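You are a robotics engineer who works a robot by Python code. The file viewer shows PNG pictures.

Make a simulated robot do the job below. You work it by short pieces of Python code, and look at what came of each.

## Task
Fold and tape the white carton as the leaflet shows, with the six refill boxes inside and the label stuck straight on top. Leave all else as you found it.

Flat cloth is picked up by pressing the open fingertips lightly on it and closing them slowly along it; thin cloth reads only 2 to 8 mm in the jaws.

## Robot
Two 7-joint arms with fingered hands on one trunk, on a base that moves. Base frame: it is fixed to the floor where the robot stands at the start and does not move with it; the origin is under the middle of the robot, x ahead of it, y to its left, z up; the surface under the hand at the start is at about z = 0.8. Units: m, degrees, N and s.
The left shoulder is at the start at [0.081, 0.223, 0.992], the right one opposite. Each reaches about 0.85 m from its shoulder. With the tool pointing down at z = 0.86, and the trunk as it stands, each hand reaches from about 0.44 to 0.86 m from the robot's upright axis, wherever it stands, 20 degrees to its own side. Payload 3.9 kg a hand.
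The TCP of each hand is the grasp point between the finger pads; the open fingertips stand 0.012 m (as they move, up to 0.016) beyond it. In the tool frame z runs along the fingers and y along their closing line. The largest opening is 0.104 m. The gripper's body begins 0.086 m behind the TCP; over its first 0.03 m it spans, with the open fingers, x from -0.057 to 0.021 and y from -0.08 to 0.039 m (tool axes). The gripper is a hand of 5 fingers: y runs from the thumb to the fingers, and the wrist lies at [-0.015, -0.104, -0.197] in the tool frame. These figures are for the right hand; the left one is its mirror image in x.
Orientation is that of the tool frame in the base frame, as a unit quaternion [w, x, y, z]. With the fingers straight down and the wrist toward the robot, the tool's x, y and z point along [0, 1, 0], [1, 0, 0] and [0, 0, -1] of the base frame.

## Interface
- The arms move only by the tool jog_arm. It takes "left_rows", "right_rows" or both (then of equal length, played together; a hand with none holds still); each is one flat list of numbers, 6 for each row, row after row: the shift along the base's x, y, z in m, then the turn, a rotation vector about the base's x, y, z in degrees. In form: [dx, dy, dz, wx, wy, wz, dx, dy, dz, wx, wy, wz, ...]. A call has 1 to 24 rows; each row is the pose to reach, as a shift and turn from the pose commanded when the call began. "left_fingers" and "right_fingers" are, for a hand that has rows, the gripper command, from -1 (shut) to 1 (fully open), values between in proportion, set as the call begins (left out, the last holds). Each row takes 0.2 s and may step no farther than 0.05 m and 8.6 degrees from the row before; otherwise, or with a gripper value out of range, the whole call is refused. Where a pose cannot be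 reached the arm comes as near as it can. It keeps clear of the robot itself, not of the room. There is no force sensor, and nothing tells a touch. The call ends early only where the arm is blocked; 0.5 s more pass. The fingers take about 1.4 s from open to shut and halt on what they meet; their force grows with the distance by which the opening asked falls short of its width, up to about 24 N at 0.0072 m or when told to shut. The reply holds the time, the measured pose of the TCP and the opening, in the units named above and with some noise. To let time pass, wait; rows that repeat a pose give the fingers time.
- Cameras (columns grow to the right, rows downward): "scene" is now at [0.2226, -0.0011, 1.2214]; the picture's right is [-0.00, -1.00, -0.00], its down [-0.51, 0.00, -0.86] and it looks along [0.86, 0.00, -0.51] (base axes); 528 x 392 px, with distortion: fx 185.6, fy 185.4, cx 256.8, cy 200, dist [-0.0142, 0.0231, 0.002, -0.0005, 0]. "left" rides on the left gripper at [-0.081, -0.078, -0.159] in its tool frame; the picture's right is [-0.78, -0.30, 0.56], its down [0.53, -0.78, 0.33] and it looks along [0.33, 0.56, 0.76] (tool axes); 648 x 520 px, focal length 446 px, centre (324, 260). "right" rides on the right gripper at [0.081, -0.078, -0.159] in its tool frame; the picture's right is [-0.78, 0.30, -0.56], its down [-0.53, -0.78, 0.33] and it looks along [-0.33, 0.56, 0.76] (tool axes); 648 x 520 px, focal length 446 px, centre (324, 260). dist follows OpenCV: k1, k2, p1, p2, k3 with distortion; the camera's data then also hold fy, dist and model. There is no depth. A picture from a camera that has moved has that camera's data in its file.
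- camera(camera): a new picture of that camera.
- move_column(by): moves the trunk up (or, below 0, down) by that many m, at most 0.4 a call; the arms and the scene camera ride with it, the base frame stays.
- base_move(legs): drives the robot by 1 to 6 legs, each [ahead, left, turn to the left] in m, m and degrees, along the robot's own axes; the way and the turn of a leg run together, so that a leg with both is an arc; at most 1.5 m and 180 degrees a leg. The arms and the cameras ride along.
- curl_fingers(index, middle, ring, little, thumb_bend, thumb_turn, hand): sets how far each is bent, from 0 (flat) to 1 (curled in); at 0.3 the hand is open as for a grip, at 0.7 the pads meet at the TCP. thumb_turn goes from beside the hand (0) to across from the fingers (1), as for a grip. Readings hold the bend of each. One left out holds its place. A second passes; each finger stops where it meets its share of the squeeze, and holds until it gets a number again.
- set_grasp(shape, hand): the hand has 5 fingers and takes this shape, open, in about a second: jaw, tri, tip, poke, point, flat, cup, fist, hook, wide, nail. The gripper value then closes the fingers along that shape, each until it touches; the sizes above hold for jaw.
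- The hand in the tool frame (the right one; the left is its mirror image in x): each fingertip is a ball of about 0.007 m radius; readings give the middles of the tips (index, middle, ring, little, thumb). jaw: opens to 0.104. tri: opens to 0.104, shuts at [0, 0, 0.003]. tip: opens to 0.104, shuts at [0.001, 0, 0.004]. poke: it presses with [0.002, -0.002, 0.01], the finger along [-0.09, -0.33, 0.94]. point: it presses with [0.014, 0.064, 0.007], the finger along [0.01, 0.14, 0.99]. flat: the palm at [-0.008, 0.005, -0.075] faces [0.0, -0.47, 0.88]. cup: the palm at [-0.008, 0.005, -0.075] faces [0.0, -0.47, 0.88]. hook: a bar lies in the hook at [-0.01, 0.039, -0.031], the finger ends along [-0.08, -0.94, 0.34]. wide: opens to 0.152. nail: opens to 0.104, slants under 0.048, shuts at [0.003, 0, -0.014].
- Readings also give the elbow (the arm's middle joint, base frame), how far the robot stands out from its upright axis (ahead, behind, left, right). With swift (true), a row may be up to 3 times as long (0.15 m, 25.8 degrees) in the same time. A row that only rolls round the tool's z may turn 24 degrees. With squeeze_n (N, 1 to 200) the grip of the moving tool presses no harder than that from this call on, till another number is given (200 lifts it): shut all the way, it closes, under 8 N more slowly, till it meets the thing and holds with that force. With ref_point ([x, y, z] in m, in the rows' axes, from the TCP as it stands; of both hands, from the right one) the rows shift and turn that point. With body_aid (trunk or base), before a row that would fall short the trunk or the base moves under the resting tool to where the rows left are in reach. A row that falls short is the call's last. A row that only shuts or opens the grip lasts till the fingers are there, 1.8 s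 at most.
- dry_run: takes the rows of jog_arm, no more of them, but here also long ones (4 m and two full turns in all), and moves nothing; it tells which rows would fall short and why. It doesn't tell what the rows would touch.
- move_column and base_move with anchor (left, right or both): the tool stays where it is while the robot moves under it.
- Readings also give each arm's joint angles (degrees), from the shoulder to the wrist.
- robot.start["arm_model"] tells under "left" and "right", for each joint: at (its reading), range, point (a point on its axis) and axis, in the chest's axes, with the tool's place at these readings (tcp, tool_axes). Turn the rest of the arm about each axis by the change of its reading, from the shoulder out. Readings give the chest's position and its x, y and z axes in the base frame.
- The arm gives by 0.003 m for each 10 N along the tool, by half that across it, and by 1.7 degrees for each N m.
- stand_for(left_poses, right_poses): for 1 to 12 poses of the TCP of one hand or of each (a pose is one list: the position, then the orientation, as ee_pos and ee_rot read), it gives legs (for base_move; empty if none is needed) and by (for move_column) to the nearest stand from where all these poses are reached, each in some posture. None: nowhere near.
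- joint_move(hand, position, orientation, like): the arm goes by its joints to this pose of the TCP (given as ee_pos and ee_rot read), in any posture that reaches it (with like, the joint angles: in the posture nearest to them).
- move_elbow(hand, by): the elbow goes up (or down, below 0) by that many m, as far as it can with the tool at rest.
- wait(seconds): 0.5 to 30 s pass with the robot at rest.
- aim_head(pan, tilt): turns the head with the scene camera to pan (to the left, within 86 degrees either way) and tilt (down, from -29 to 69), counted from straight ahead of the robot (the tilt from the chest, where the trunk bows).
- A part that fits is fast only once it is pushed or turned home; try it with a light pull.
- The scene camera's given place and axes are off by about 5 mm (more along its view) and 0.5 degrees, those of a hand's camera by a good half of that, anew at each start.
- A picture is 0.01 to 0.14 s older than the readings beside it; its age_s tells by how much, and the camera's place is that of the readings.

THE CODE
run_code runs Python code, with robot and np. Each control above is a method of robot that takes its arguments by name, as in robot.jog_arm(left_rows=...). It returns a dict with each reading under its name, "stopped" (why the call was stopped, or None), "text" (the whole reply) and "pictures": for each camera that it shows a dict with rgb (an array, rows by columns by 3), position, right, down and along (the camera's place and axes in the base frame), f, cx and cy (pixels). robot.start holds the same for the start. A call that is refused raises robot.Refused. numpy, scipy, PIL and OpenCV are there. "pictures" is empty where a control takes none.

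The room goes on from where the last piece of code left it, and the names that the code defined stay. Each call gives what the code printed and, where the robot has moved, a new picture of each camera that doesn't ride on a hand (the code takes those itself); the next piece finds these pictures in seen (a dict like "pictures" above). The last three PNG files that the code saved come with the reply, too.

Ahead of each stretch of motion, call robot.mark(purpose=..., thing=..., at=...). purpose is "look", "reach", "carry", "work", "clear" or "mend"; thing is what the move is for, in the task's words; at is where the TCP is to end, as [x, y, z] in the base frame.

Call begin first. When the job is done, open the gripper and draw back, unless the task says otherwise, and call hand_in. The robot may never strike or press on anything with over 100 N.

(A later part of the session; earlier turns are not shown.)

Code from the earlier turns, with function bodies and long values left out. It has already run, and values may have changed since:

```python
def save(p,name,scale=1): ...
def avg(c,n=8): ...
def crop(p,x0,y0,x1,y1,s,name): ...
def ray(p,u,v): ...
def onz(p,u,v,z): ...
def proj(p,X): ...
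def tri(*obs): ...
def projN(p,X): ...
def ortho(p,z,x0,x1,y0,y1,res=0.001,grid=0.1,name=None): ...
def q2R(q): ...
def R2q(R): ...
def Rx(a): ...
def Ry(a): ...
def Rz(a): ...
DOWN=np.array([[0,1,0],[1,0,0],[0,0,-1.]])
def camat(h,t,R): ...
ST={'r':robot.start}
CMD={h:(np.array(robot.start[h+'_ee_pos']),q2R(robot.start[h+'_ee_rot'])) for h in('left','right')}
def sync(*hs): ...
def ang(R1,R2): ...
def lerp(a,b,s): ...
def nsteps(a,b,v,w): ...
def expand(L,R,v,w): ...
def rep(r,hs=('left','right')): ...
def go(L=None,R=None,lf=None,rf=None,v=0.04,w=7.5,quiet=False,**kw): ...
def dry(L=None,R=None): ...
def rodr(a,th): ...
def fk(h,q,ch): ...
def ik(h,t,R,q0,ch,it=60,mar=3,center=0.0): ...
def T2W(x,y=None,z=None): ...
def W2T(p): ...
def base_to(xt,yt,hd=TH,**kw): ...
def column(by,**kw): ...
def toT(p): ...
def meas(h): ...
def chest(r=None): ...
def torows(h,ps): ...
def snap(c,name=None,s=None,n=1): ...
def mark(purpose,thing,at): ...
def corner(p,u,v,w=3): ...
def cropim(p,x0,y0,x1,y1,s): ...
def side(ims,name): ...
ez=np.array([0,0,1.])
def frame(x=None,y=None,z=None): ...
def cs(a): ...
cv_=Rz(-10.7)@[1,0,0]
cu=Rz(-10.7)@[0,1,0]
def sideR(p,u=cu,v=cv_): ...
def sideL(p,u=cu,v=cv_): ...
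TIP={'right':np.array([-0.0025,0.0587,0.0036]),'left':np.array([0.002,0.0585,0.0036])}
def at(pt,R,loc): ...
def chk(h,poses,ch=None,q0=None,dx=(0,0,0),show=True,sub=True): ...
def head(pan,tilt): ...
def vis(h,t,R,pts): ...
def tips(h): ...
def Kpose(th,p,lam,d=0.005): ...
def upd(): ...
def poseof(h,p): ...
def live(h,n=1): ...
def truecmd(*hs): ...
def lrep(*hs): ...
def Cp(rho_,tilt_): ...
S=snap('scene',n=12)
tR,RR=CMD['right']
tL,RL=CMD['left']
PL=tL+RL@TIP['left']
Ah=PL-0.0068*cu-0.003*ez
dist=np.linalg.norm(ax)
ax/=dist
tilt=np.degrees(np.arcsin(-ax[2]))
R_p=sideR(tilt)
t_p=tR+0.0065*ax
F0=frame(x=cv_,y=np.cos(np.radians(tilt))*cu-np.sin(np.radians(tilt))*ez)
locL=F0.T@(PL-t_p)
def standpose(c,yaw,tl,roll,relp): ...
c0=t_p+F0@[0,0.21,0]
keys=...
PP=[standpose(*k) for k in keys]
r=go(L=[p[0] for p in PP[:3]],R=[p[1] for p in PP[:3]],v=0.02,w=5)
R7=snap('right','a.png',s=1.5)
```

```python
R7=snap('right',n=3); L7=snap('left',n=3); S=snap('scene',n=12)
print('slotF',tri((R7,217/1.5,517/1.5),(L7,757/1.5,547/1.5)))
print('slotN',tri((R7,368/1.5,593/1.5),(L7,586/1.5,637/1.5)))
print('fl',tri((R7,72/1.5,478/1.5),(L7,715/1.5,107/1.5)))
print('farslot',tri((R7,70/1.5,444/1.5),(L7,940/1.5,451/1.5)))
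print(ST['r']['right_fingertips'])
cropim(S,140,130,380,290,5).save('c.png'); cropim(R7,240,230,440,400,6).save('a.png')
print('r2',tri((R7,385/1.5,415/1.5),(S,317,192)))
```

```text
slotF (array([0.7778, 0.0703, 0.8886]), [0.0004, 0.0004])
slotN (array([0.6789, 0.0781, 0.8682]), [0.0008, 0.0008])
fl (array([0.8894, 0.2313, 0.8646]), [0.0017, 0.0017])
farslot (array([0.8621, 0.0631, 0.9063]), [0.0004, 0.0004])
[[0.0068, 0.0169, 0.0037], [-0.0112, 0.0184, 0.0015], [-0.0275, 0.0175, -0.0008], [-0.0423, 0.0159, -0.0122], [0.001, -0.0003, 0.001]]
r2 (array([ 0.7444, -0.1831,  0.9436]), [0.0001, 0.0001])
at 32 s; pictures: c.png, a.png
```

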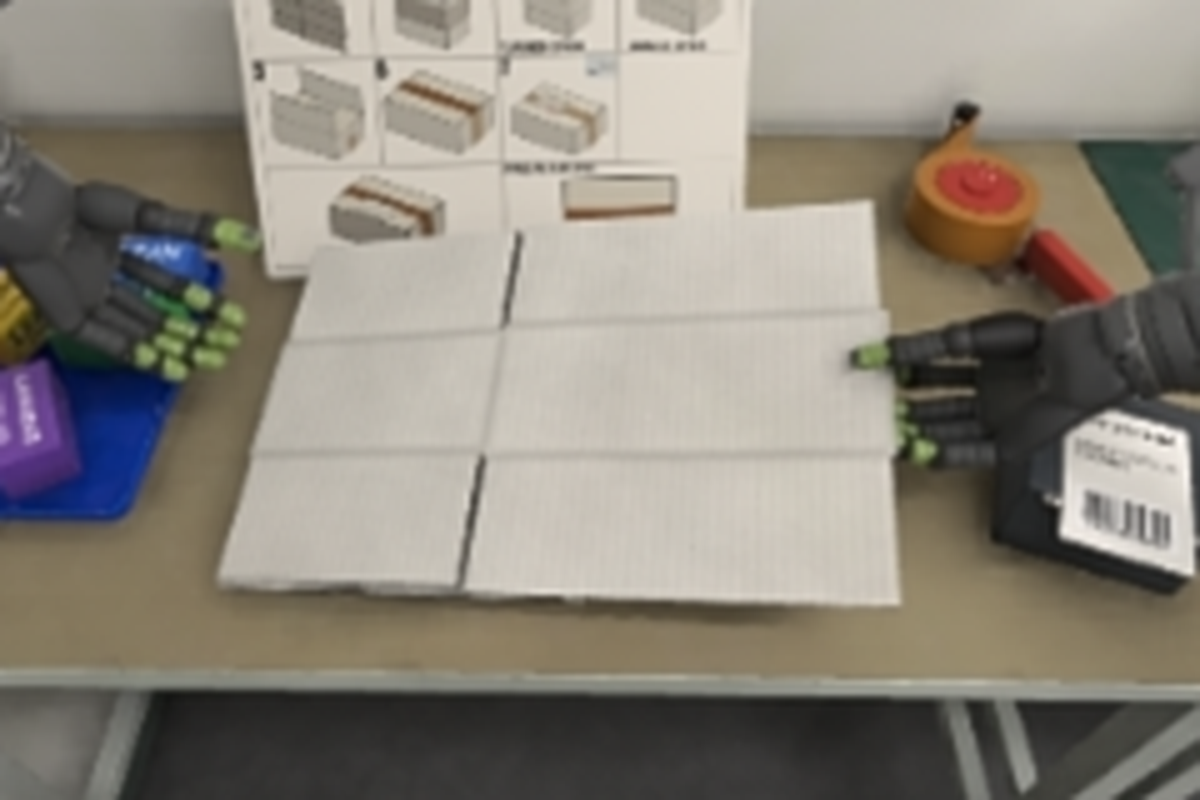

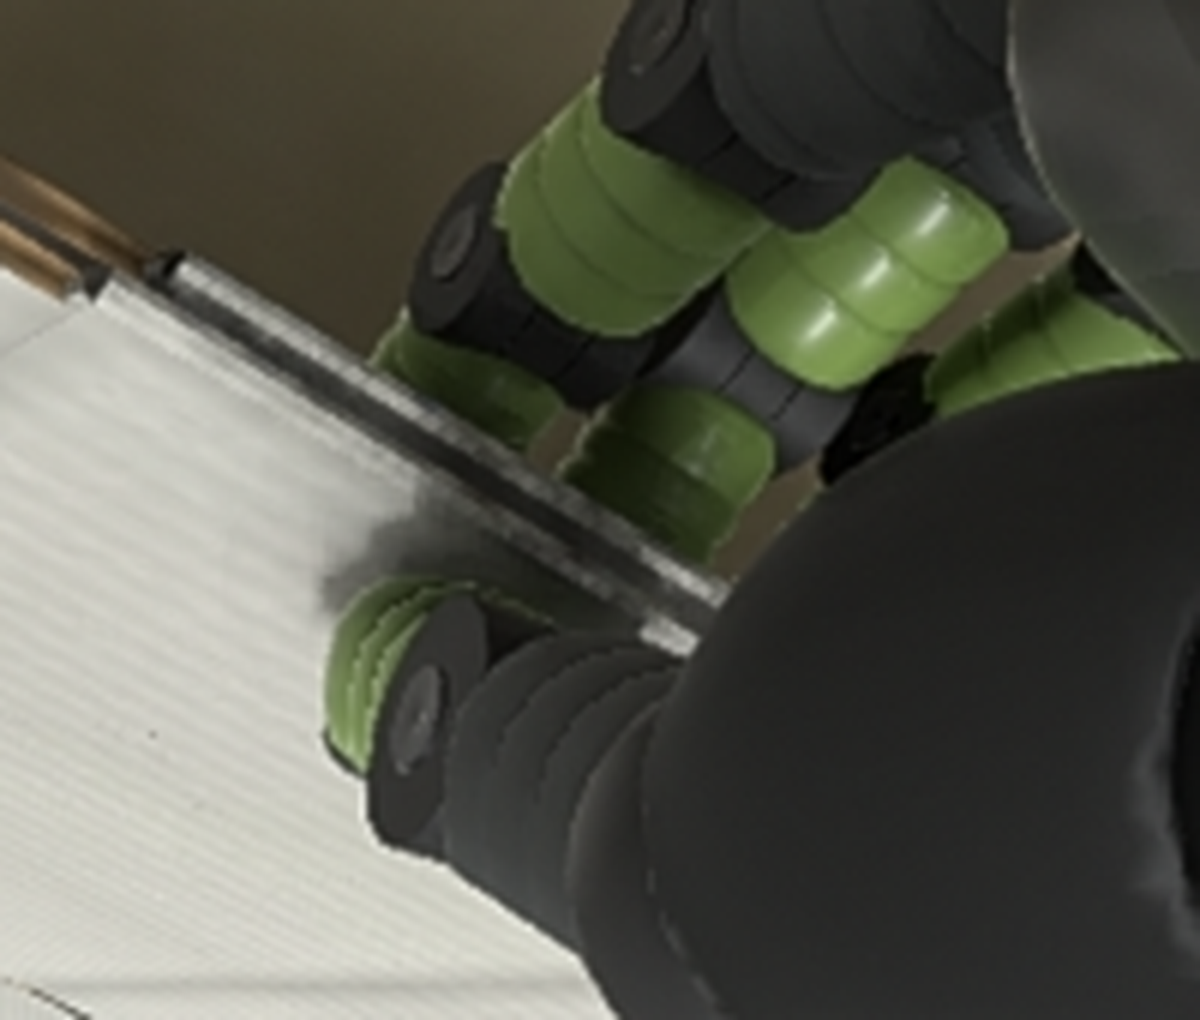

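```python
X=np.array([1,0,0.]);Y=np.array([0,1,0.])
def RS(yaw,tl,roll): return Rz(yaw)@Rx(-tl)@Ry(-roll)@sideR(0,Y,X)
Rw=[([.703,-.168,.942],RS(-7,6,19)),([.705,-.175,.948],RS(-5,4,42)),([.708,-.185,.953],RS(-2,1,70)),([.71,-.19,.952],RS(0,0,90))]
Rl0=CMD['left'][1]; Lw=[([.72,.29,1.07],lerp((0,Rl0),(0,DOWN),0.2)[1]),([.69,.25,1.14],lerp((0,Rl0),(0,DOWN),0.5)[1]),([.69,.14,1.16],lerp((0,Rl0),(0,DOWN),0.8)[1]),([.70,.04,1.15],DOWN)]
chk('left',Lw+[([.71,.02,1.0],DOWN)]);chk('right',Rw); dry(L=Lw,R=Rw)
mark('carry','white carton',Rw[-1][0])
r=go(L=Lw,R=Rw,lf=-1,v=0.035,w=6); lrep(); print(W2T(r['left_elbow']),r['left_fingertips'],r['right_fingertips'])
R7=snap('right','a.png',s=1.5); L7=snap('left','b.png',s=2)
```

```text
l 0 [ 92  61 -74  88 -77  88 -88] err 0mm 0.0deg elbow [0.42 0.52 1.18] wrist [0.69 0.4  1.26]
l 1 [112  57 -85  98 -81  91 -97] err 0mm 0.0deg elbow [0.42 0.5  1.24] wrist [0.64 0.32 1.35]
l 2 [ 121   40  -92  103  -89   86 -100] err 0mm 0.0deg elbow [0.47 0.43 1.3 ] wrist [0.61 0.17 1.37]
l 3 [ 124   22  -97  100  -96   82 -101] err 0mm 0.0deg elbow [0.51 0.34 1.33] wrist [0.6  0.06 1.35]
l 4 [ 109   19 -105  105 -115   75  -88] err 0mm 0.0deg elbow [0.55 0.33 1.26] wrist [0.61 0.04 1.2 ]
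r 0 [ 35  57 -35 101 -82  60 -72] err 0mm 0.0deg elbow [ 0.36 -0.48  1.03] wrist [ 0.63 -0.35  1.06]
r 1 [ 27  60 -32 104 -79  44 -96] err 0mm 0.0deg elbow [ 0.33 -0.48  1.02] wrist [ 0.61 -0.36  1.03]
r 2 [  12   46  -11   99  -71   43 -138] err 0mm 0.0deg elbow [ 0.3  -0.44  0.95] wrist [ 0.6  -0.38  0.98]
r 3 [  12   23    9   91  -77   62 -164] err 0mm 0.0deg elbow [ 0.31 -0.34  0.88] wrist [ 0.61 -0.39  0.94]
every row is in reach
left fingertips at the last pose, as now bent (base frame): [[0.733, -0.191, 1.147], [0.74, -0.175, 1.146], [0.746, -0.159, 1.15], [0.748, -0.144, 1.169], [0.624, -0.151, 1.149]]
right fingertips at the last pose, as now bent (base frame): [[0.64, -0.393, 0.959], [0.64, -0.395, 0.941], [0.639, -0.398, 0.924], [0.634, -0.408, 0.909], [0.621, -0.39, 0.953]]
t 37.4
 left: pos [0.7007 0.0396 1.1509] err [ 0.7 -0.4  0.9]mm 0.6deg w=0.0205 q=[107.1, 21.7, -76.5, 100.6, -108.8, 98.3, -104.7]
 right: pos [ 0.7102 -0.1909  0.9516] err [ 0.2 -0.9 -0.4]mm 0.4deg w=0.0102 q=[10.3, 35.1, -3.4, 91.8, -61.4, 49.4, -169.4]
 live left [0.6991 0.0394 1.1501] err [-0.9 -0.6  0.1] 0.74 bend [0.36, 0.71, 0.7, 0.71, 0.72, 1.0] 
   tips [[0.7469, 0.0338, 1.1438], [0.7023, 0.0501, 1.1462], [0.6952, 0.0376, 1.1468]]
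 live right [ 0.7122 -0.1879  0.9514] err [ 2.2  2.1 -0.6] 0.26 bend [0.61, 0.63, 0.64, 0.65, 0.72, 1.0] 
   tips [[0.7302, -0.1832, 0.9579], [0.7306, -0.1864, 0.9401], [0.713, -0.1871, 0.9522]]
[0.5431 0.3416 1.2636] [[-0.0057, 0.0478, 0.0058], [0.0107, 0.0032, 0.0038], [0.0284, 0.0066, -0.0004], [0.0434, 0.0066, -0.0125], [-0.0017, -0.0039, 0.0034]] [[0.0066, 0.0179, 0.0048], [-0.0112, 0.0184, 0.0015], [-0.0274, 0.0163, 0.0002], [-0.0423, 0.0159, -0.0122], [0.0008, 0.0008, 0.0008]]
at 40 s; pictures: scene, a.png, b.png
```

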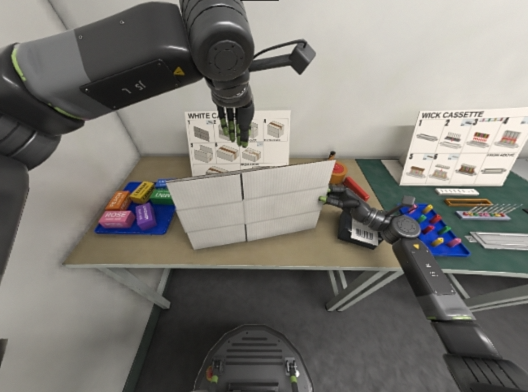

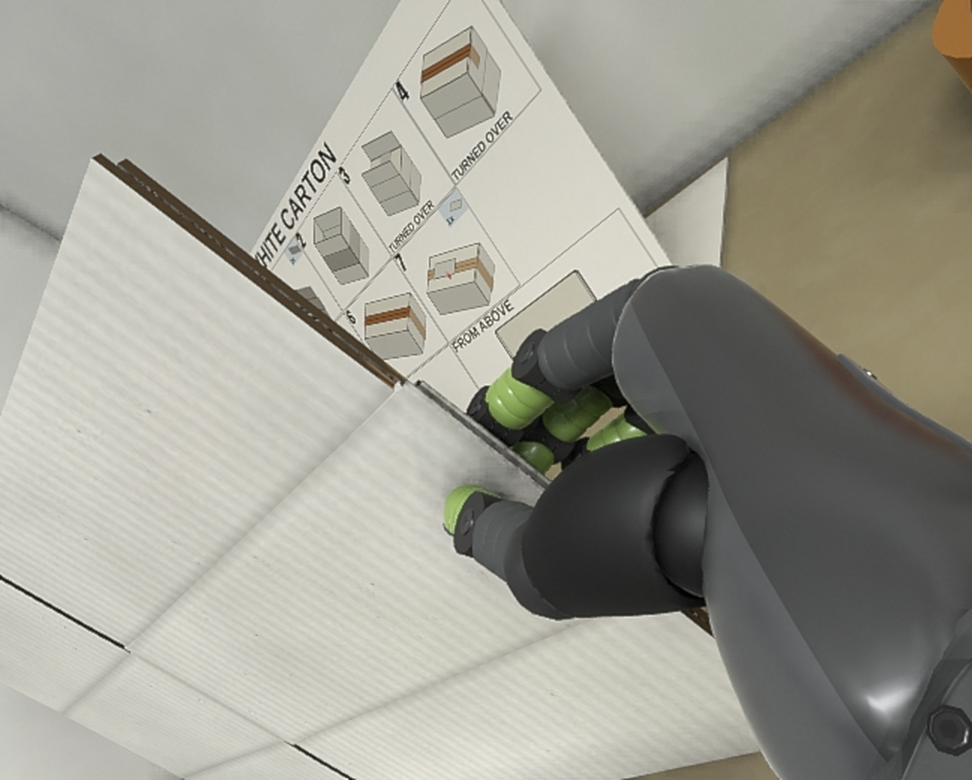

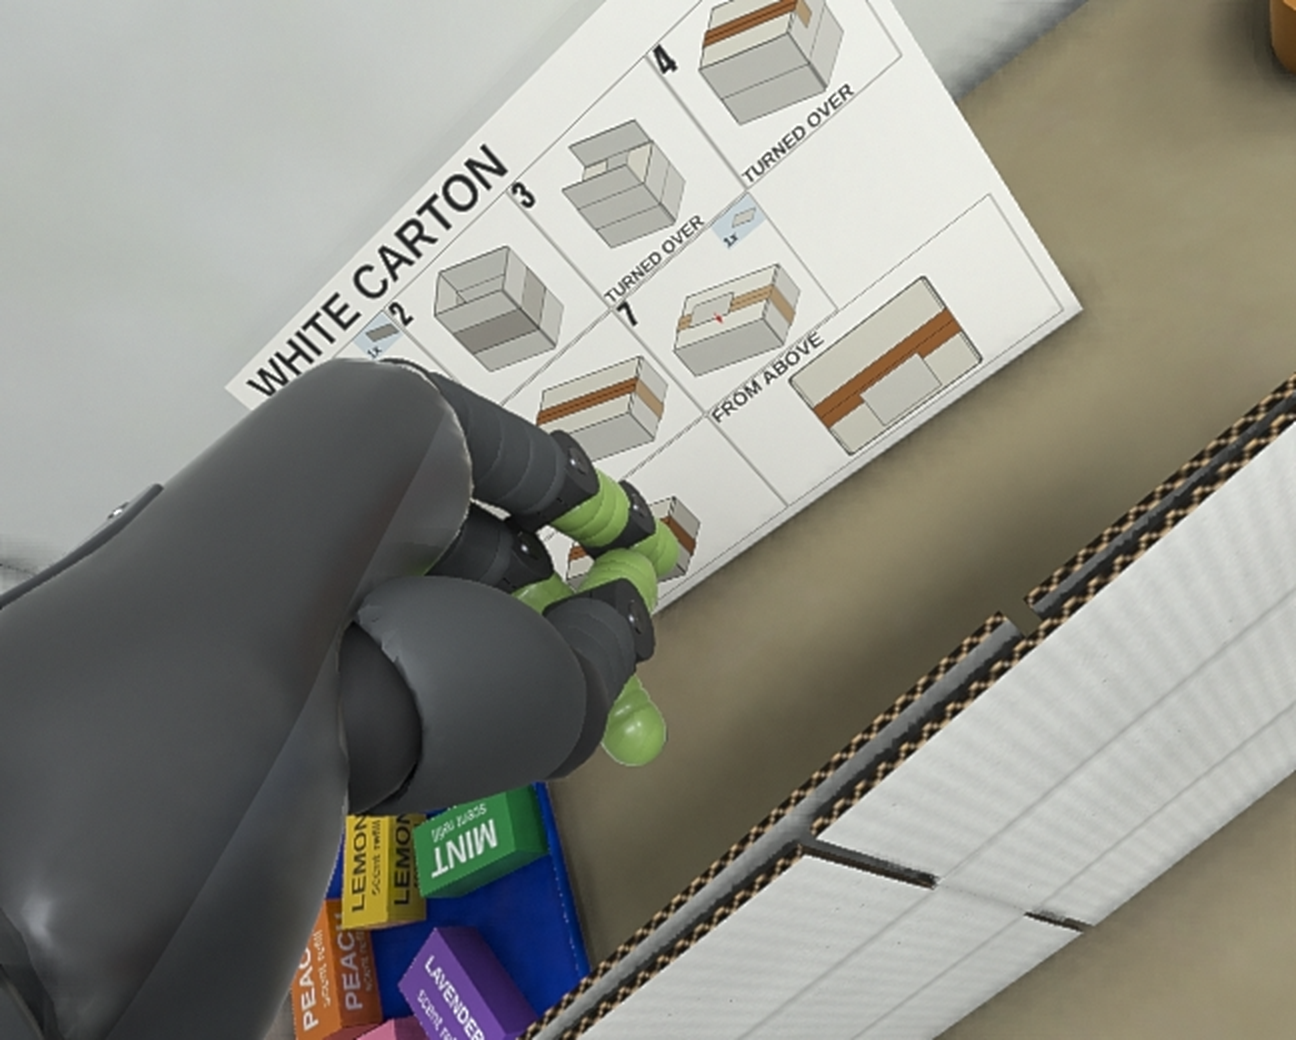

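```python
R7=snap('right',n=3); L7=snap('left',n=3); S=snap('scene',n=12)
cropim(S,150,140,370,270,6).save('c.png'); cropim(L7,370,270,570,470,6).save('a.png')
print('slot top end',tri((R7,127/1.5,649/1.5),(L7,935/2,882/2)))
print('slot low end',tri((R7,294/1.5,745/1.5),(L7,1030/2,915/2)))
for nm,(u,v) in {'nearD_L':(803,850),'nearD_R':(818,836),'farB_L':(999,615),'farB_R':(1030,598),'near@B':(1025,645)}.items(): print(nm,onz(L7,u/2,v/2,1.083))
print('bottom',onz(L7,1088/2,927/2,.80))
```

```text
slot top end (array([0.6639, 0.0469, 0.9925]), [0.0013, 0.0013])
slot low end (array([0.6518, 0.0444, 0.8927]), [0.0021, 0.0021])
nearD_L [0.6707 0.0502 1.083 ]
nearD_R [0.6722 0.0449 1.083 ]
farB_L [ 0.7005 -0.0224  1.083 ]
farB_R [ 0.7005 -0.0309  1.083 ]
near@B [ 0.6909 -0.024   1.083 ]
bottom [0.6417 0.0411 0.8   ]
at 42 s; pictures: c.png, a.png
```

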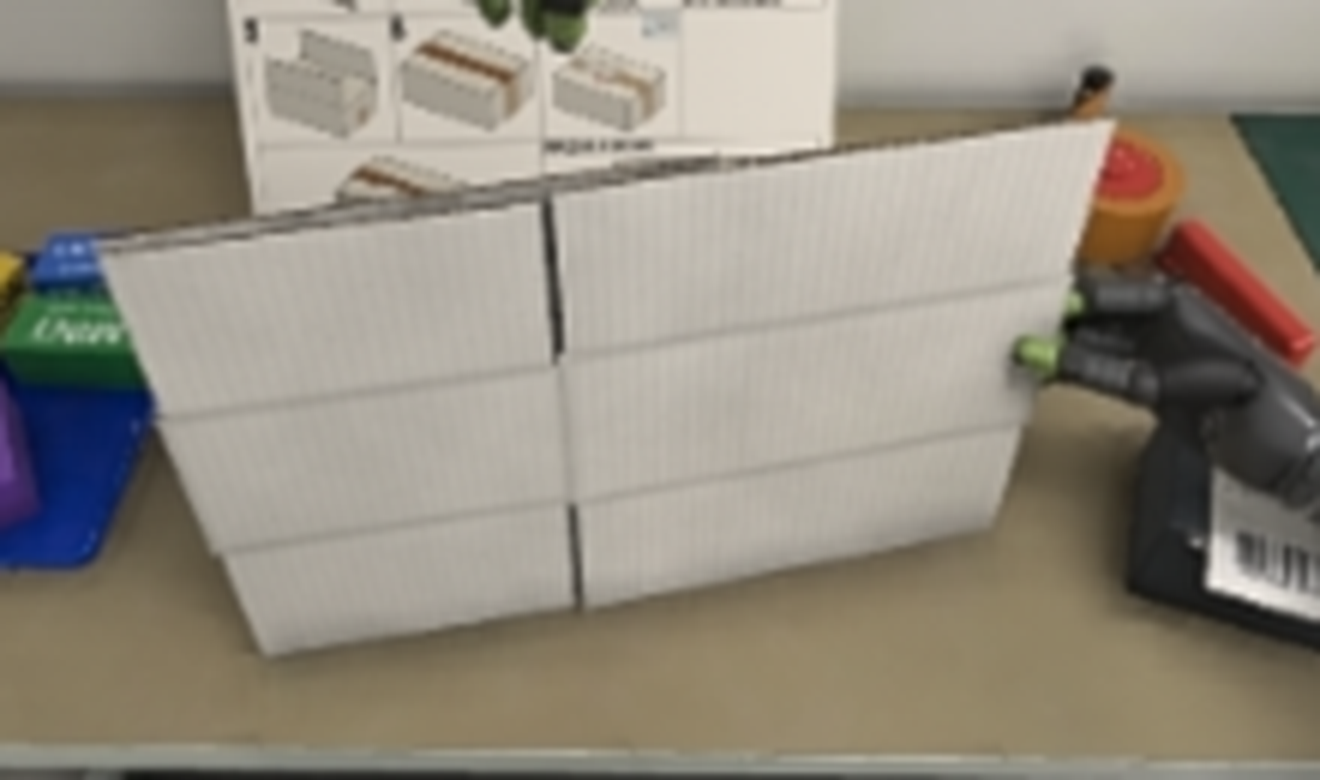

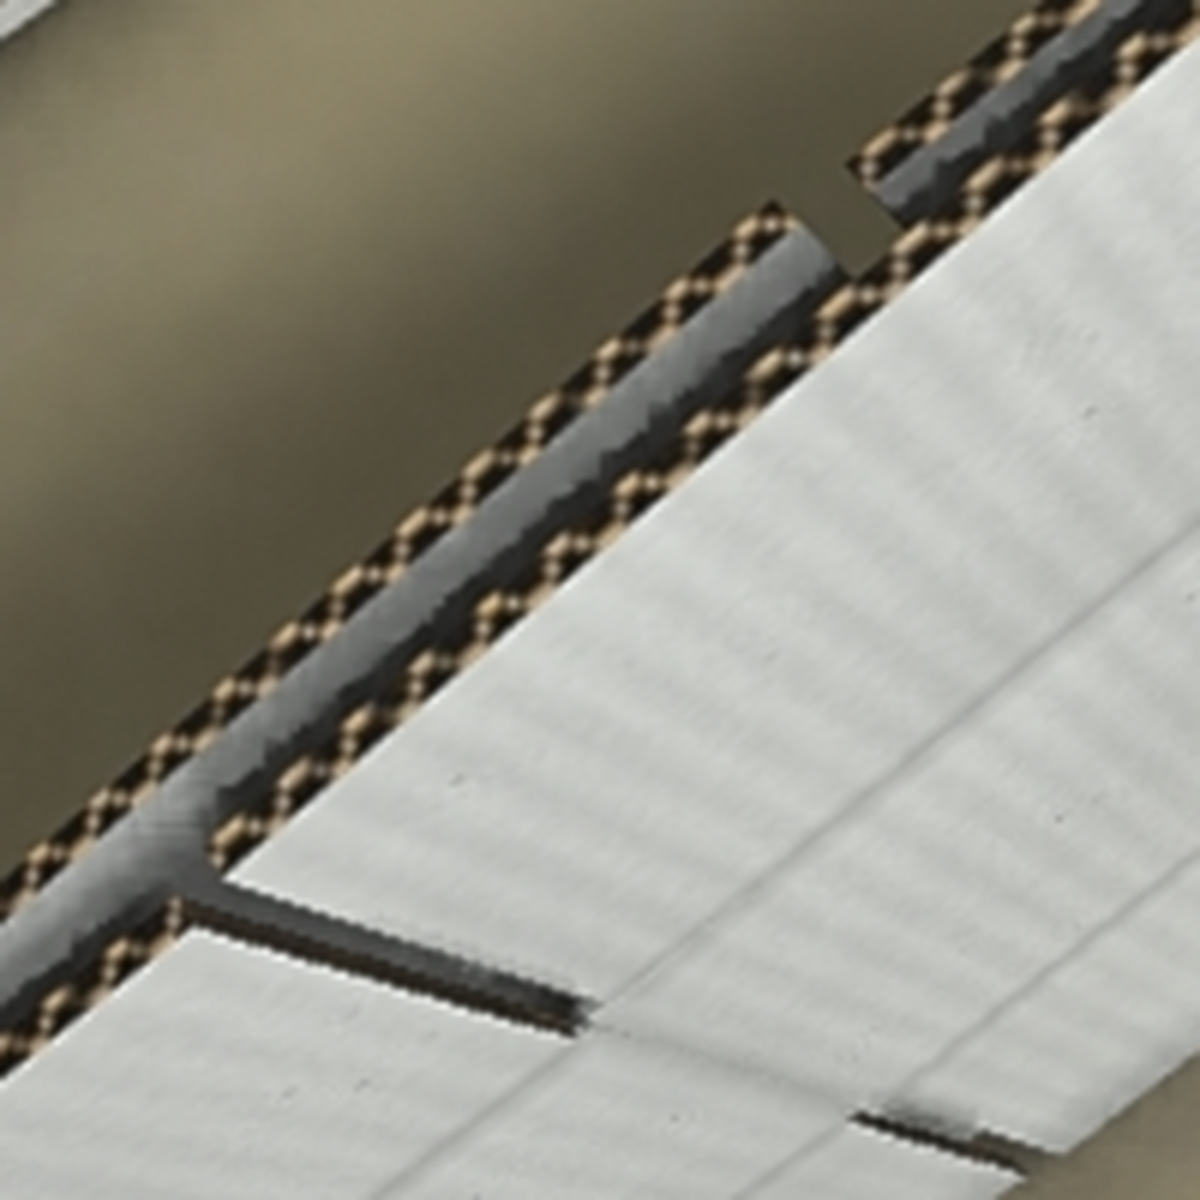

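```python
RY=lambda yaw: Rz(yaw)@DOWN
mark('reach','white carton',[0.668,0.0,1.105])
tR=CMD['right'][0]
r=go(L=[([0.675,0.01,1.13],RY(8)),([0.668,0.0,1.108],RY(13))],R=[(tR+[-0.006,0,-0.001],None),(tR+[-0.012,0,-0.002],None)],lf=-0.93,v=0.012,w=4)
print(r['left_fingertips'],r['right_fingertips']); lrep()
R8=snap('right','a.png',s=1.5,n=2); L8=snap('left','b.png',s=2,n=2)
```

```text
t 43.5
 left: pos [ 0.6681 -0.0007  1.1086] err [ 0.1 -0.7  0.6]mm 0.3deg w=0.0046 q=[112.4, 13.3, -87.5, 103.0, -105.6, 100.0, -80.2]
 right: pos [ 0.6986 -0.1918  0.9539] err [ 0.6 -1.8  3.9]mm 0.4deg w=0.0106 q=[8.2, 35.7, -2.1, 94.4, -60.9, 48.7, -169.2]
[[-0.0059, 0.0093, 0.0039], [0.0117, 0.0096, 0.0045], [0.0271, 0.0087, 0.0005], [0.0434, 0.0124, -0.012], [0.0001, -0.0099, 0.003]] [[0.0024, 0.0163, 0.0049], [-0.0112, 0.0184, 0.0015], [-0.0277, 0.0155, -0.0013], [-0.043, 0.0166, -0.0141], [-0.0008, -0.0009, 0.0012]]
 live left [ 0.6668 -0.0001  1.1077] err [-1.2 -0.1 -0.3] 0.37 bend [0.68, 0.68, 0.69, 0.68, 0.68, 1.0] 
   tips [[0.6772, -0.0037, 1.1038], [0.6735, 0.0135, 1.1031], [0.6571, -0.0023, 1.1047]]
 live right [ 0.7002 -0.191   0.9552] err [ 2.2 -1.   5.2] 0.61 bend [0.63, 0.63, 0.64, 0.65, 0.72, 1.0] 
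   tips [[0.7165, -0.1862, 0.9578], [0.7187, -0.1895, 0.9442], [0.6993, -0.1898, 0.9544]]
at 43 s; pictures: scene, a.png, b.png
```

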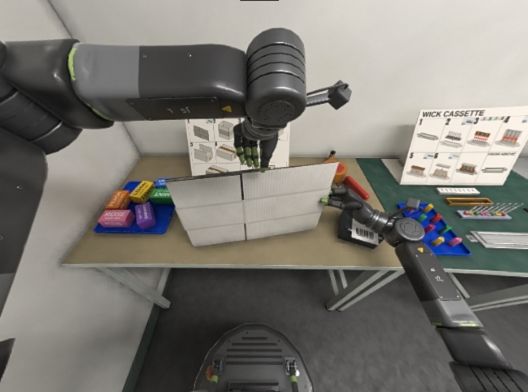

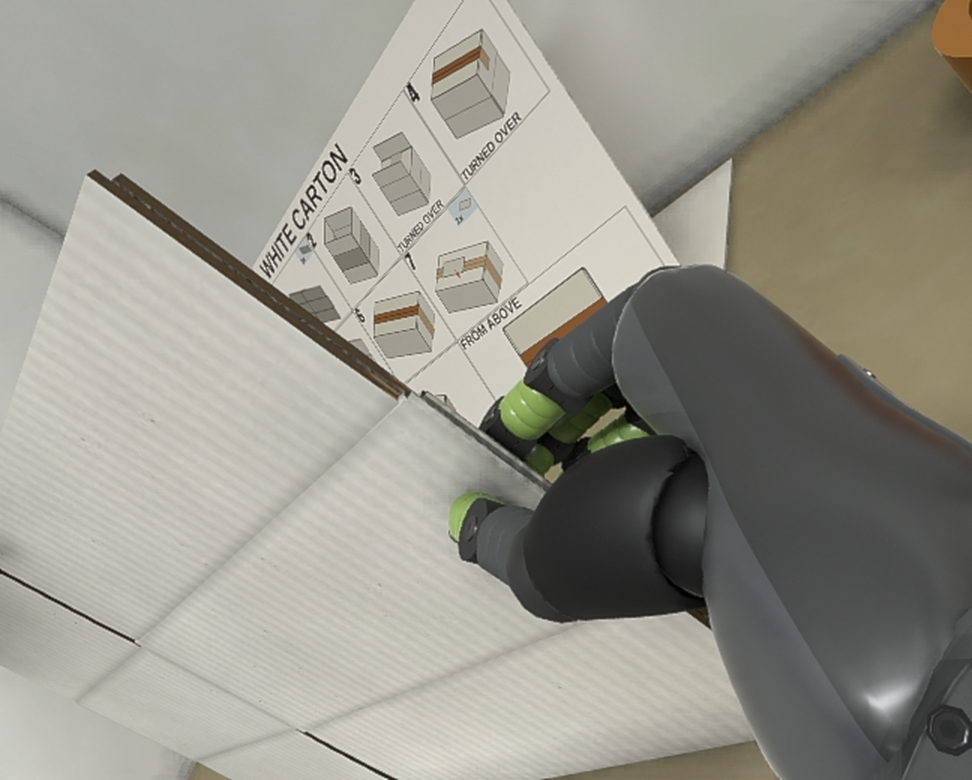

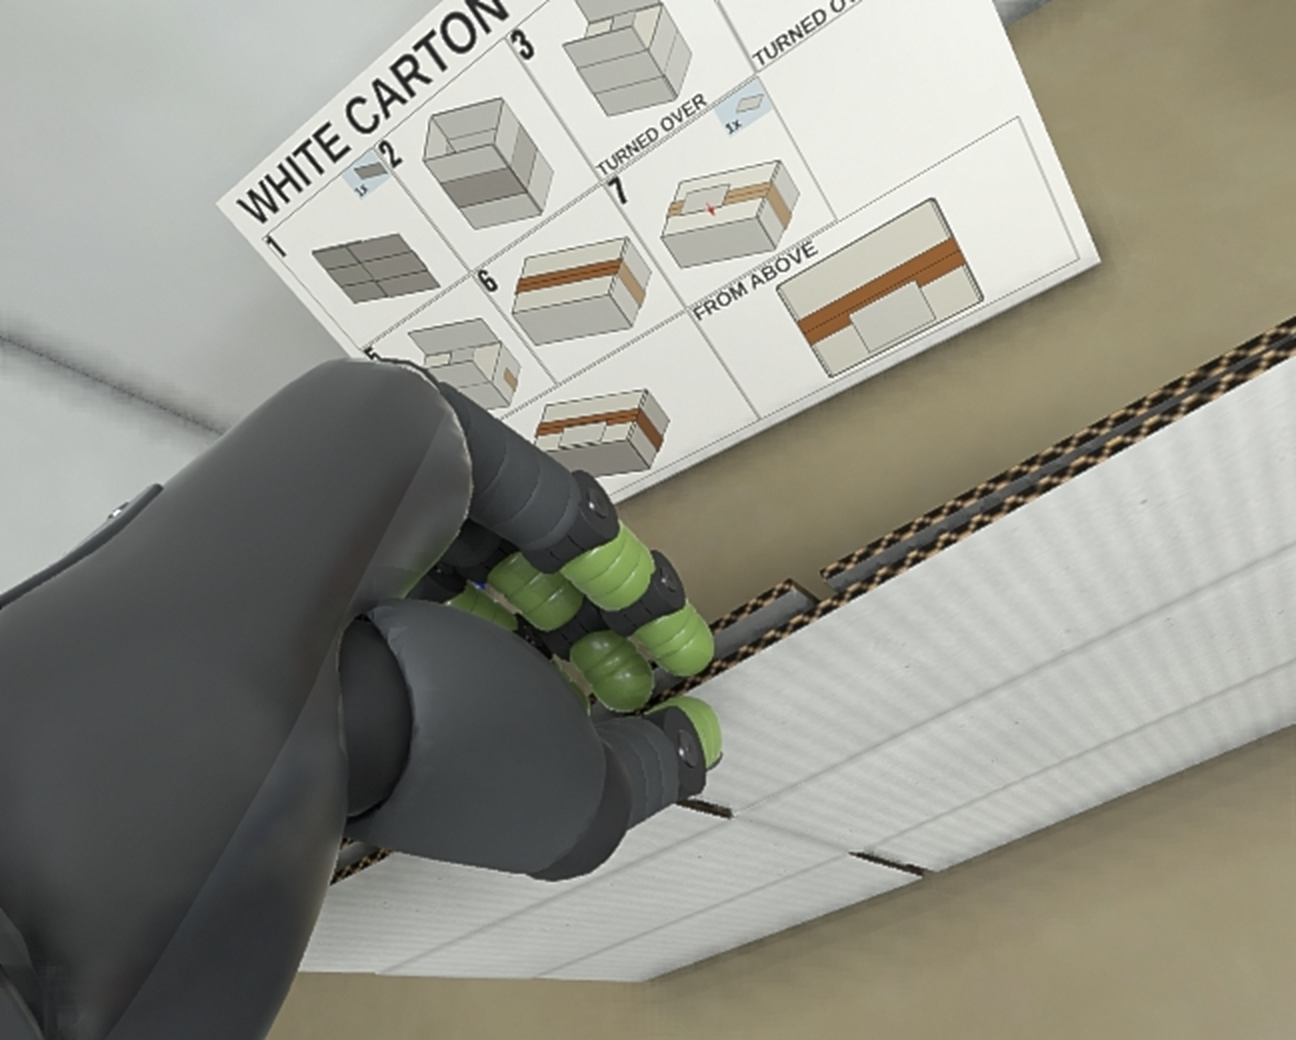

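```python
S=snap('scene',n=8)
print('slot top end',tri((R8,137/1.5,642/1.5),(L8,733/2,816/2)))
print('slot low end',tri((R8,304/1.5,732/1.5),(L8,852/2,852/2)))
print('bottom',onz(L8,922/2,874/2,.80))
cropim(L8,330,260,470,400,8).save('a.png')
for z in(1.080,1.083,1.086):
    print(z,[onz(L8,u/2,v/2,z) for u,v in[(790,579),(797,588),(818,603),(822,614),(1296,352)]])
print([proj(L8,x)*2 for x in (live('left')[0]+np.array(ST['r']['left_fingertips'])@live('left')[1].T)])
```

```text
slot top end (array([0.6586, 0.0481, 0.9925]), [0.0011, 0.0011])
slot low end (array([0.6515, 0.0486, 0.8909]), [0.0007, 0.0007])
bottom [0.6449 0.0501 0.8   ]
1.08 [array([ 0.6929, -0.0227,  1.08  ]), array([ 0.6901, -0.024 ,  1.08  ]), array([ 0.6849, -0.0283,  1.08  ]), array([ 0.682 , -0.0287,  1.08  ]), array([ 0.7028, -0.1322,  1.08  ])]
1.083 [array([ 0.6916, -0.0239,  1.083 ]), array([ 0.6889, -0.0251,  1.083 ]), array([ 0.6837, -0.0294,  1.083 ]), array([ 0.6808, -0.0298,  1.083 ]), array([ 0.7013, -0.1317,  1.083 ])]
1.086 [array([ 0.6903, -0.0251,  1.086 ]), array([ 0.6876, -0.0263,  1.086 ]), array([ 0.6825, -0.0305,  1.086 ]), array([ 0.6797, -0.0309,  1.086 ]), array([ 0.6999, -0.1311,  1.086 ])]
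[array([680.0131, 640.282 ]), array([620.4909, 677.4076]), array([560.4591, 709.109 ]), array([469.0408, 718.2963]), array([683.9718, 730.6413])]
at 43 s; pictures: a.png
```

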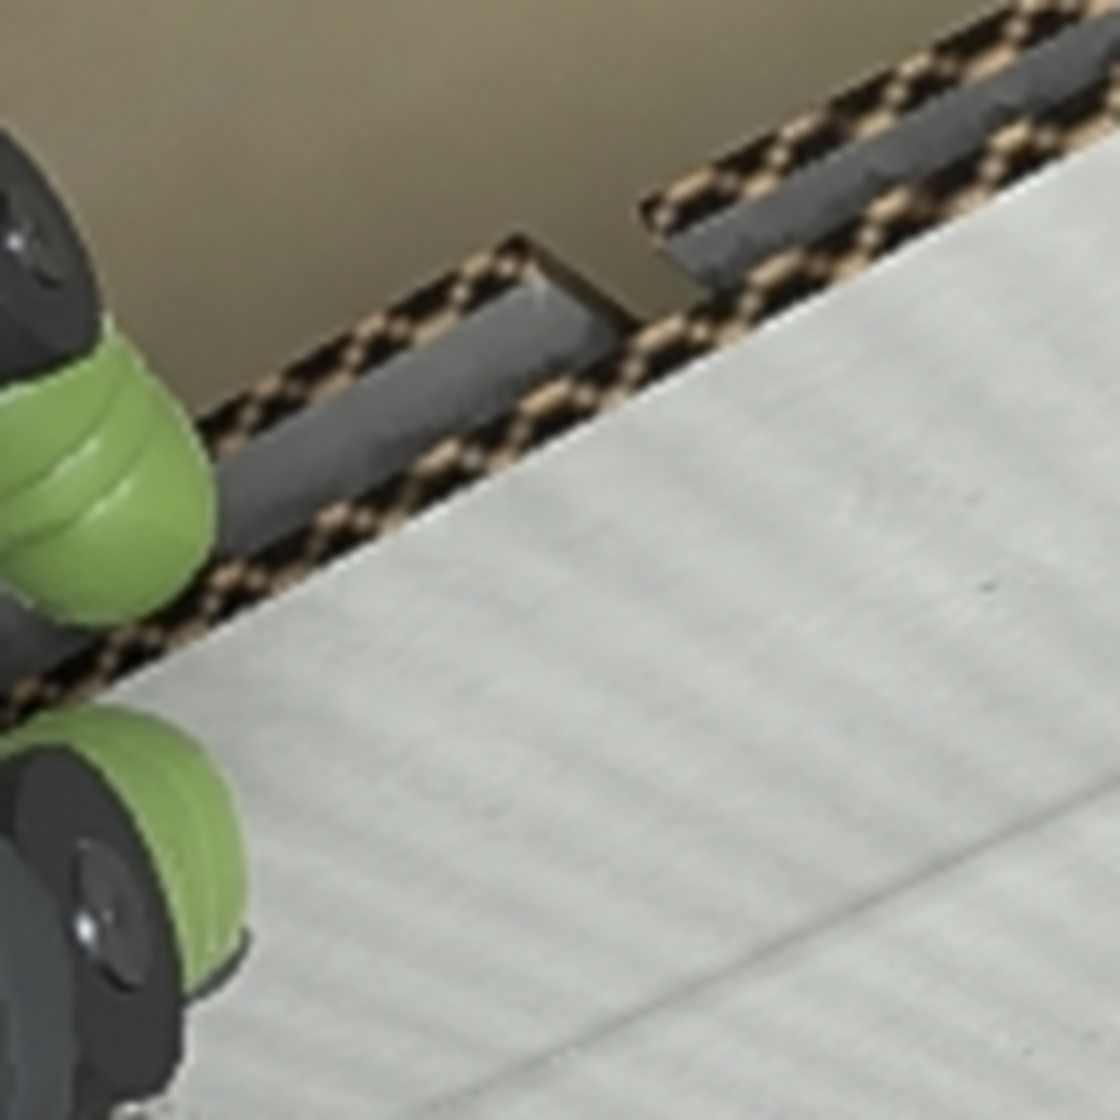

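```python
mark('reach','white carton',[0.682,0.0004,1.0915])
Rl=RY(11.4)
r=go(L=[([0.679,0.0003,1.104],Rl),([0.682,0.0004,1.099],Rl),([0.682,0.0004,1.095],Rl),([0.682,0.0004,1.0915],Rl)],lf=-0.995,v=0.007)
print(r['left_fingertips']); lrep('left')
L8=snap('left',n=2); cropim(L8,280,250,470,420,7).save('a.png'); R8=snap('right','b.png',s=1.5)
```

```text
t 44.7
 left: pos [ 0.6822 -0.001   1.0949] err [ 0.2 -1.4  3.4]mm 0.5deg w=0.0 q=[110.5, 14.2, -88.8, 102.3, -108.1, 96.8, -82.8]
[[-0.0059, 0.0031, 0.0036], [0.0108, 0.0013, 0.0041], [0.0275, 0.0038, 0.0008], [0.0431, 0.006, -0.0119], [0.0008, 0.0013, 0.0]]
 live left [0.6806 0.0014 1.0931] err [-1.4  1.   1.6] 0.61 bend [0.7, 0.71, 0.71, 0.71, 0.74, 1.0] 
   tips [[0.6848, -0.0039, 1.0895], [0.6797, 0.0122, 1.0889], [0.6817, 0.0024, 1.0931]]
at 45 s; pictures: scene, a.png, b.png
```

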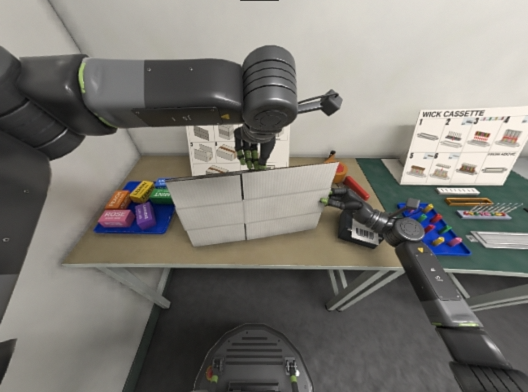

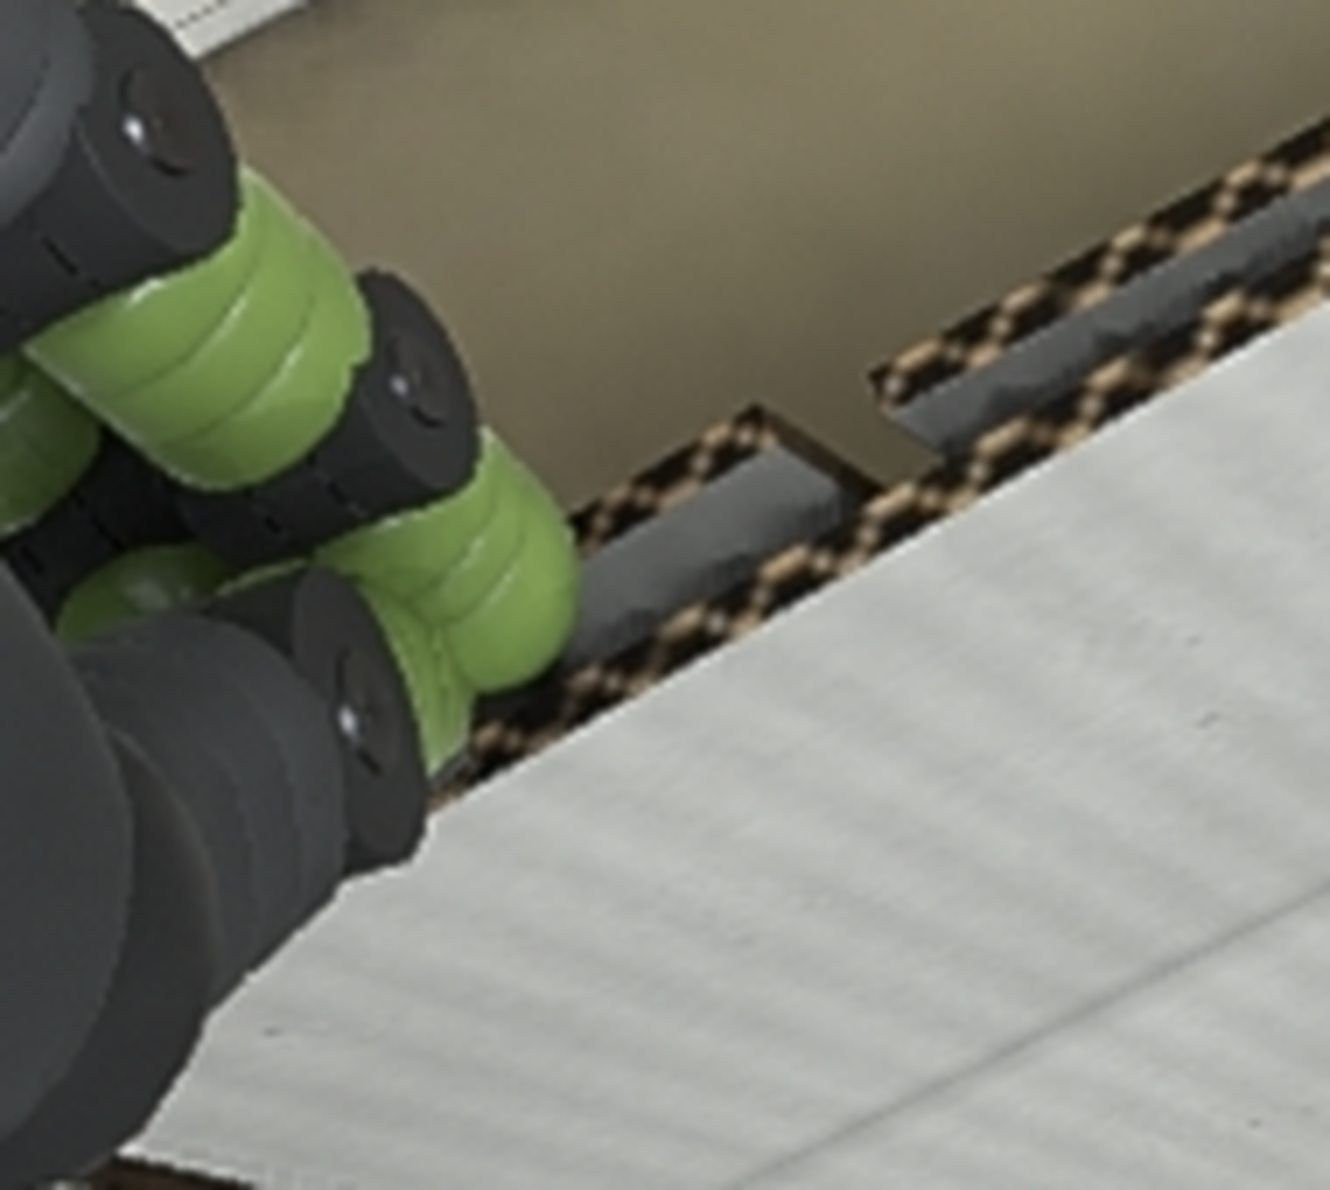

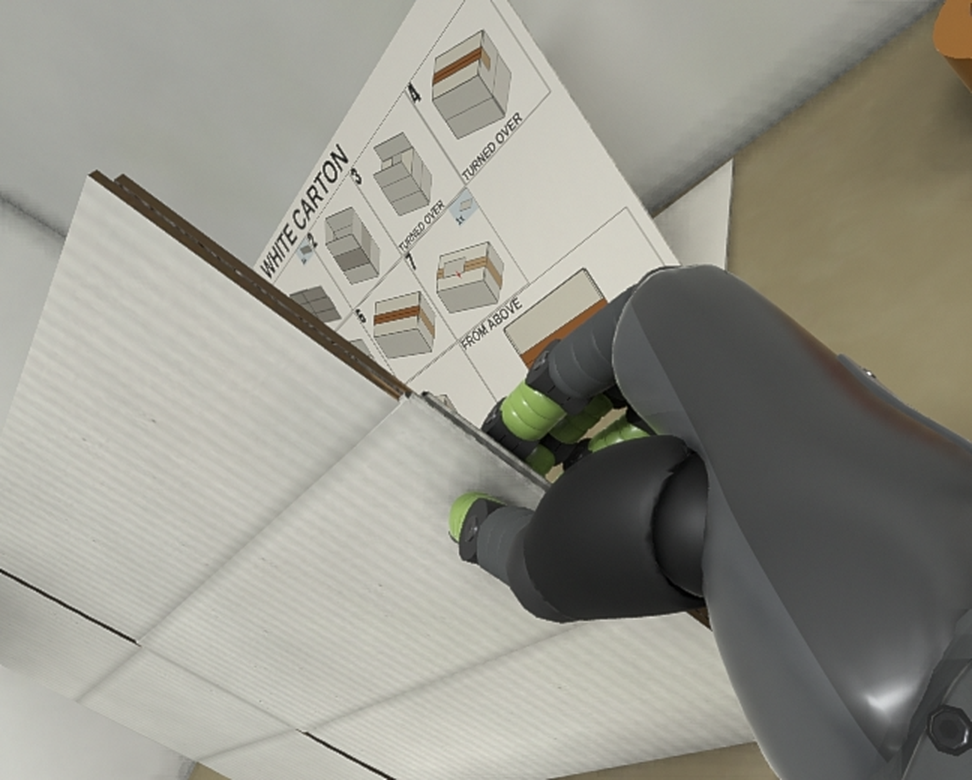

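```python
mark('work','white carton',[0.682,0.0004,1.087])
r=go(L=[([0.682,0.0004,z],Rl) for z in(1.0905,1.089,1.087)],lf=-0.35)
print(r['left_fingertips']); lrep()
L8=snap('left','a.png',n=2); R8=snap('right','b.png',s=1.5)
```

```text
t 46.6
 left: pos [0.6823 0.0003 1.089 ] err [ 0.3 -0.1  2. ]mm 0.5deg w=0.0329 q=[110.0, 14.3, -89.3, 102.7, -108.6, 96.5, -82.3]
[[-0.006, 0.0233, 0.0039], [0.0113, 0.0241, 0.0051], [0.0271, 0.0239, 0.0], [0.0427, 0.0265, -0.0115], [0.0, -0.0246, 0.0031]]
 live left [0.6809 0.001  1.0866] err [-1.1  0.6 -0.4] 0.58 bend [0.57, 0.57, 0.57, 0.57, 0.58, 1.0] 
   tips [[0.7049, -0.0003, 1.0826], [0.7022, 0.0168, 1.0813], [0.6567, -0.0039, 1.0836]]
 live right [ 0.7011 -0.19    0.9503] err [3.1 0.  0.3] 0.1 bend [0.62, 0.64, 0.65, 0.65, 0.72, 1.0] 
   tips [[0.7166, -0.1851, 0.9601], [0.7172, -0.1878, 0.9391], [0.7006, -0.1885, 0.9521]]
at 47 s; pictures: scene, a.png, b.png
```

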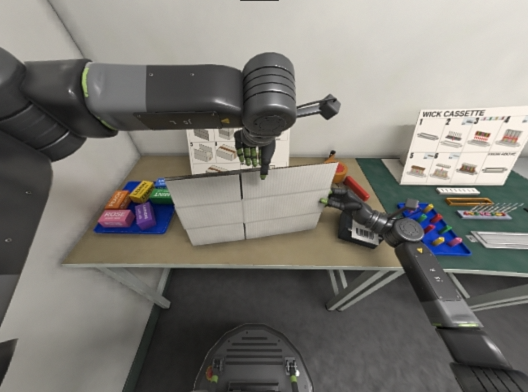

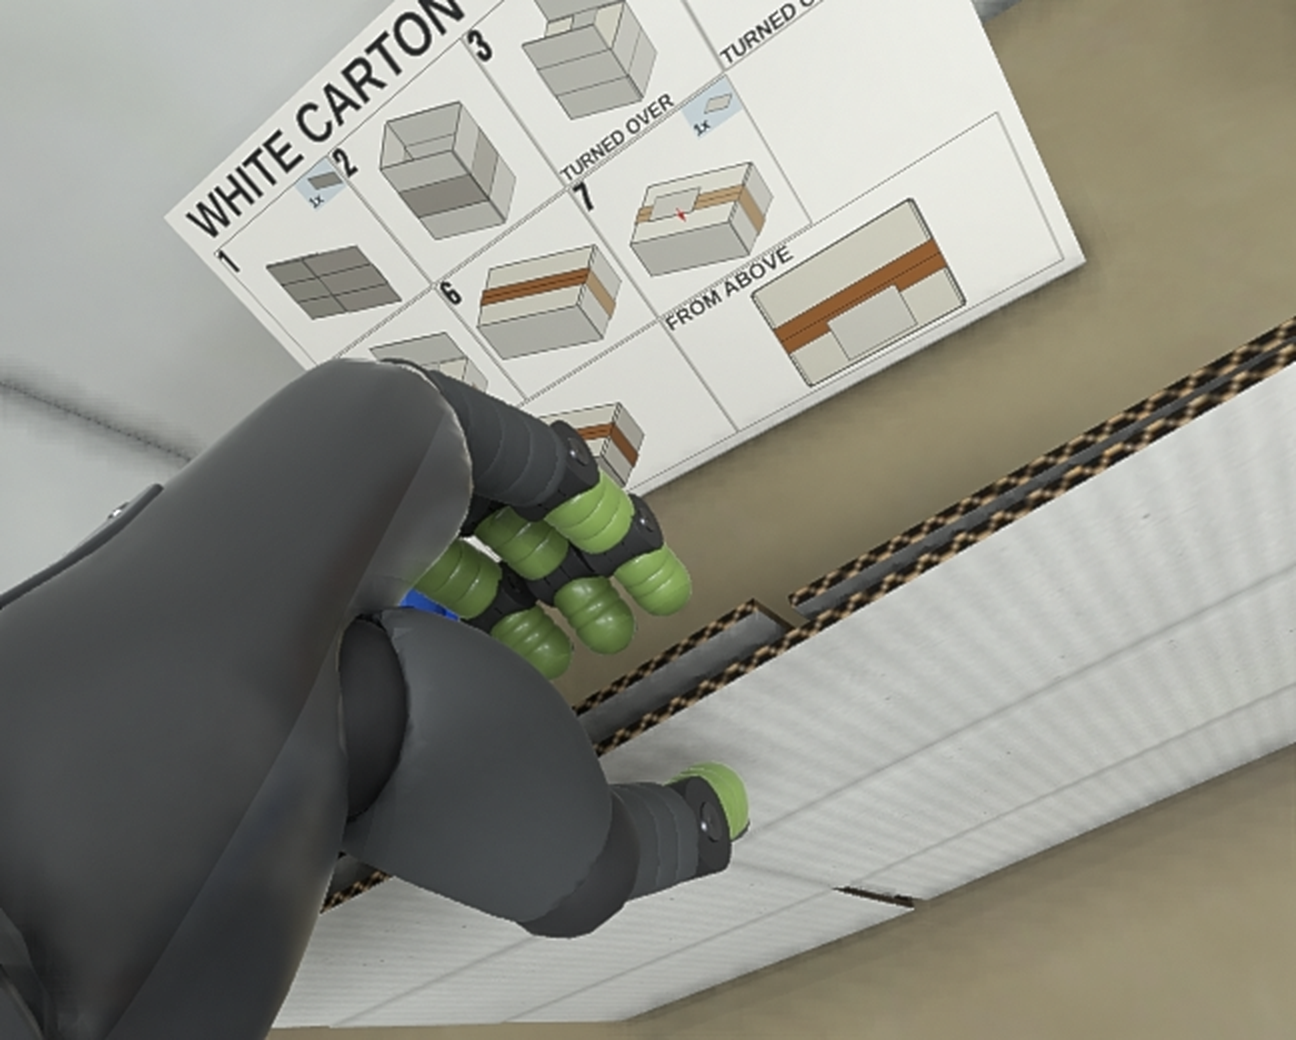

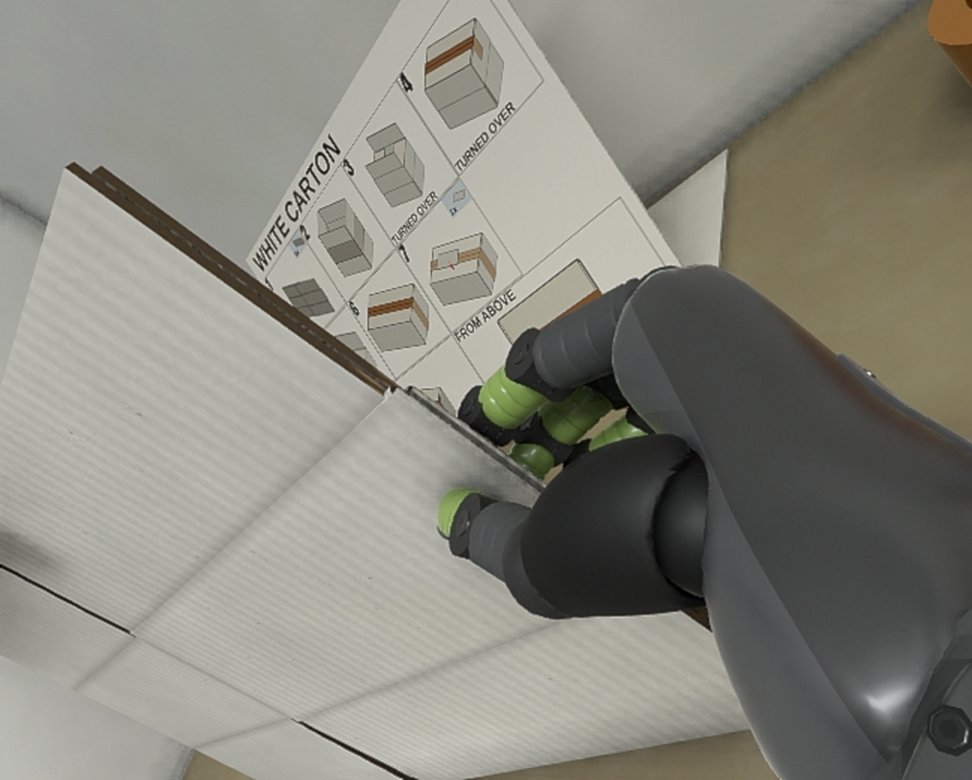

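```python
S2_=snap('scene',n=12)
print('slot top end',tri((R8,134/1.5,635/1.5),(S2_,243,199)))
print('slot low end',tri((R8,297/1.5,720/1.5),(L8,833/2,888/2)))
print('bottom',onz(L8,914/2,907/2,.80))
side([cropim(S,160,150,350,260,4),cropim(S2_,160,150,350,260,4)],'a.png')
for z in(1.083,):
    print(z,[onz(L8,u/2,v/2,z) for u,v in[(752,598),(759,608),(795,630),(799,641),(1296,362)]])
cropim(L8,330,260,470,400,8).save('b.png')
```

```text
slot top end (array([0.6651, 0.0531, 0.9912]), [0.003, 0.003])
slot low end (array([0.6542, 0.0524, 0.8902]), [0.0017, 0.0017])
bottom [0.6455 0.0516 0.8   ]
1.083 [array([ 0.6944, -0.0221,  1.083 ]), array([ 0.6917, -0.0232,  1.083 ]), array([ 0.6844, -0.03  ,  1.083 ]), array([ 0.6818, -0.0303,  1.083 ]), array([ 0.6996, -0.1266,  1.083 ])]
at 47 s; pictures: a.png, b.png
```

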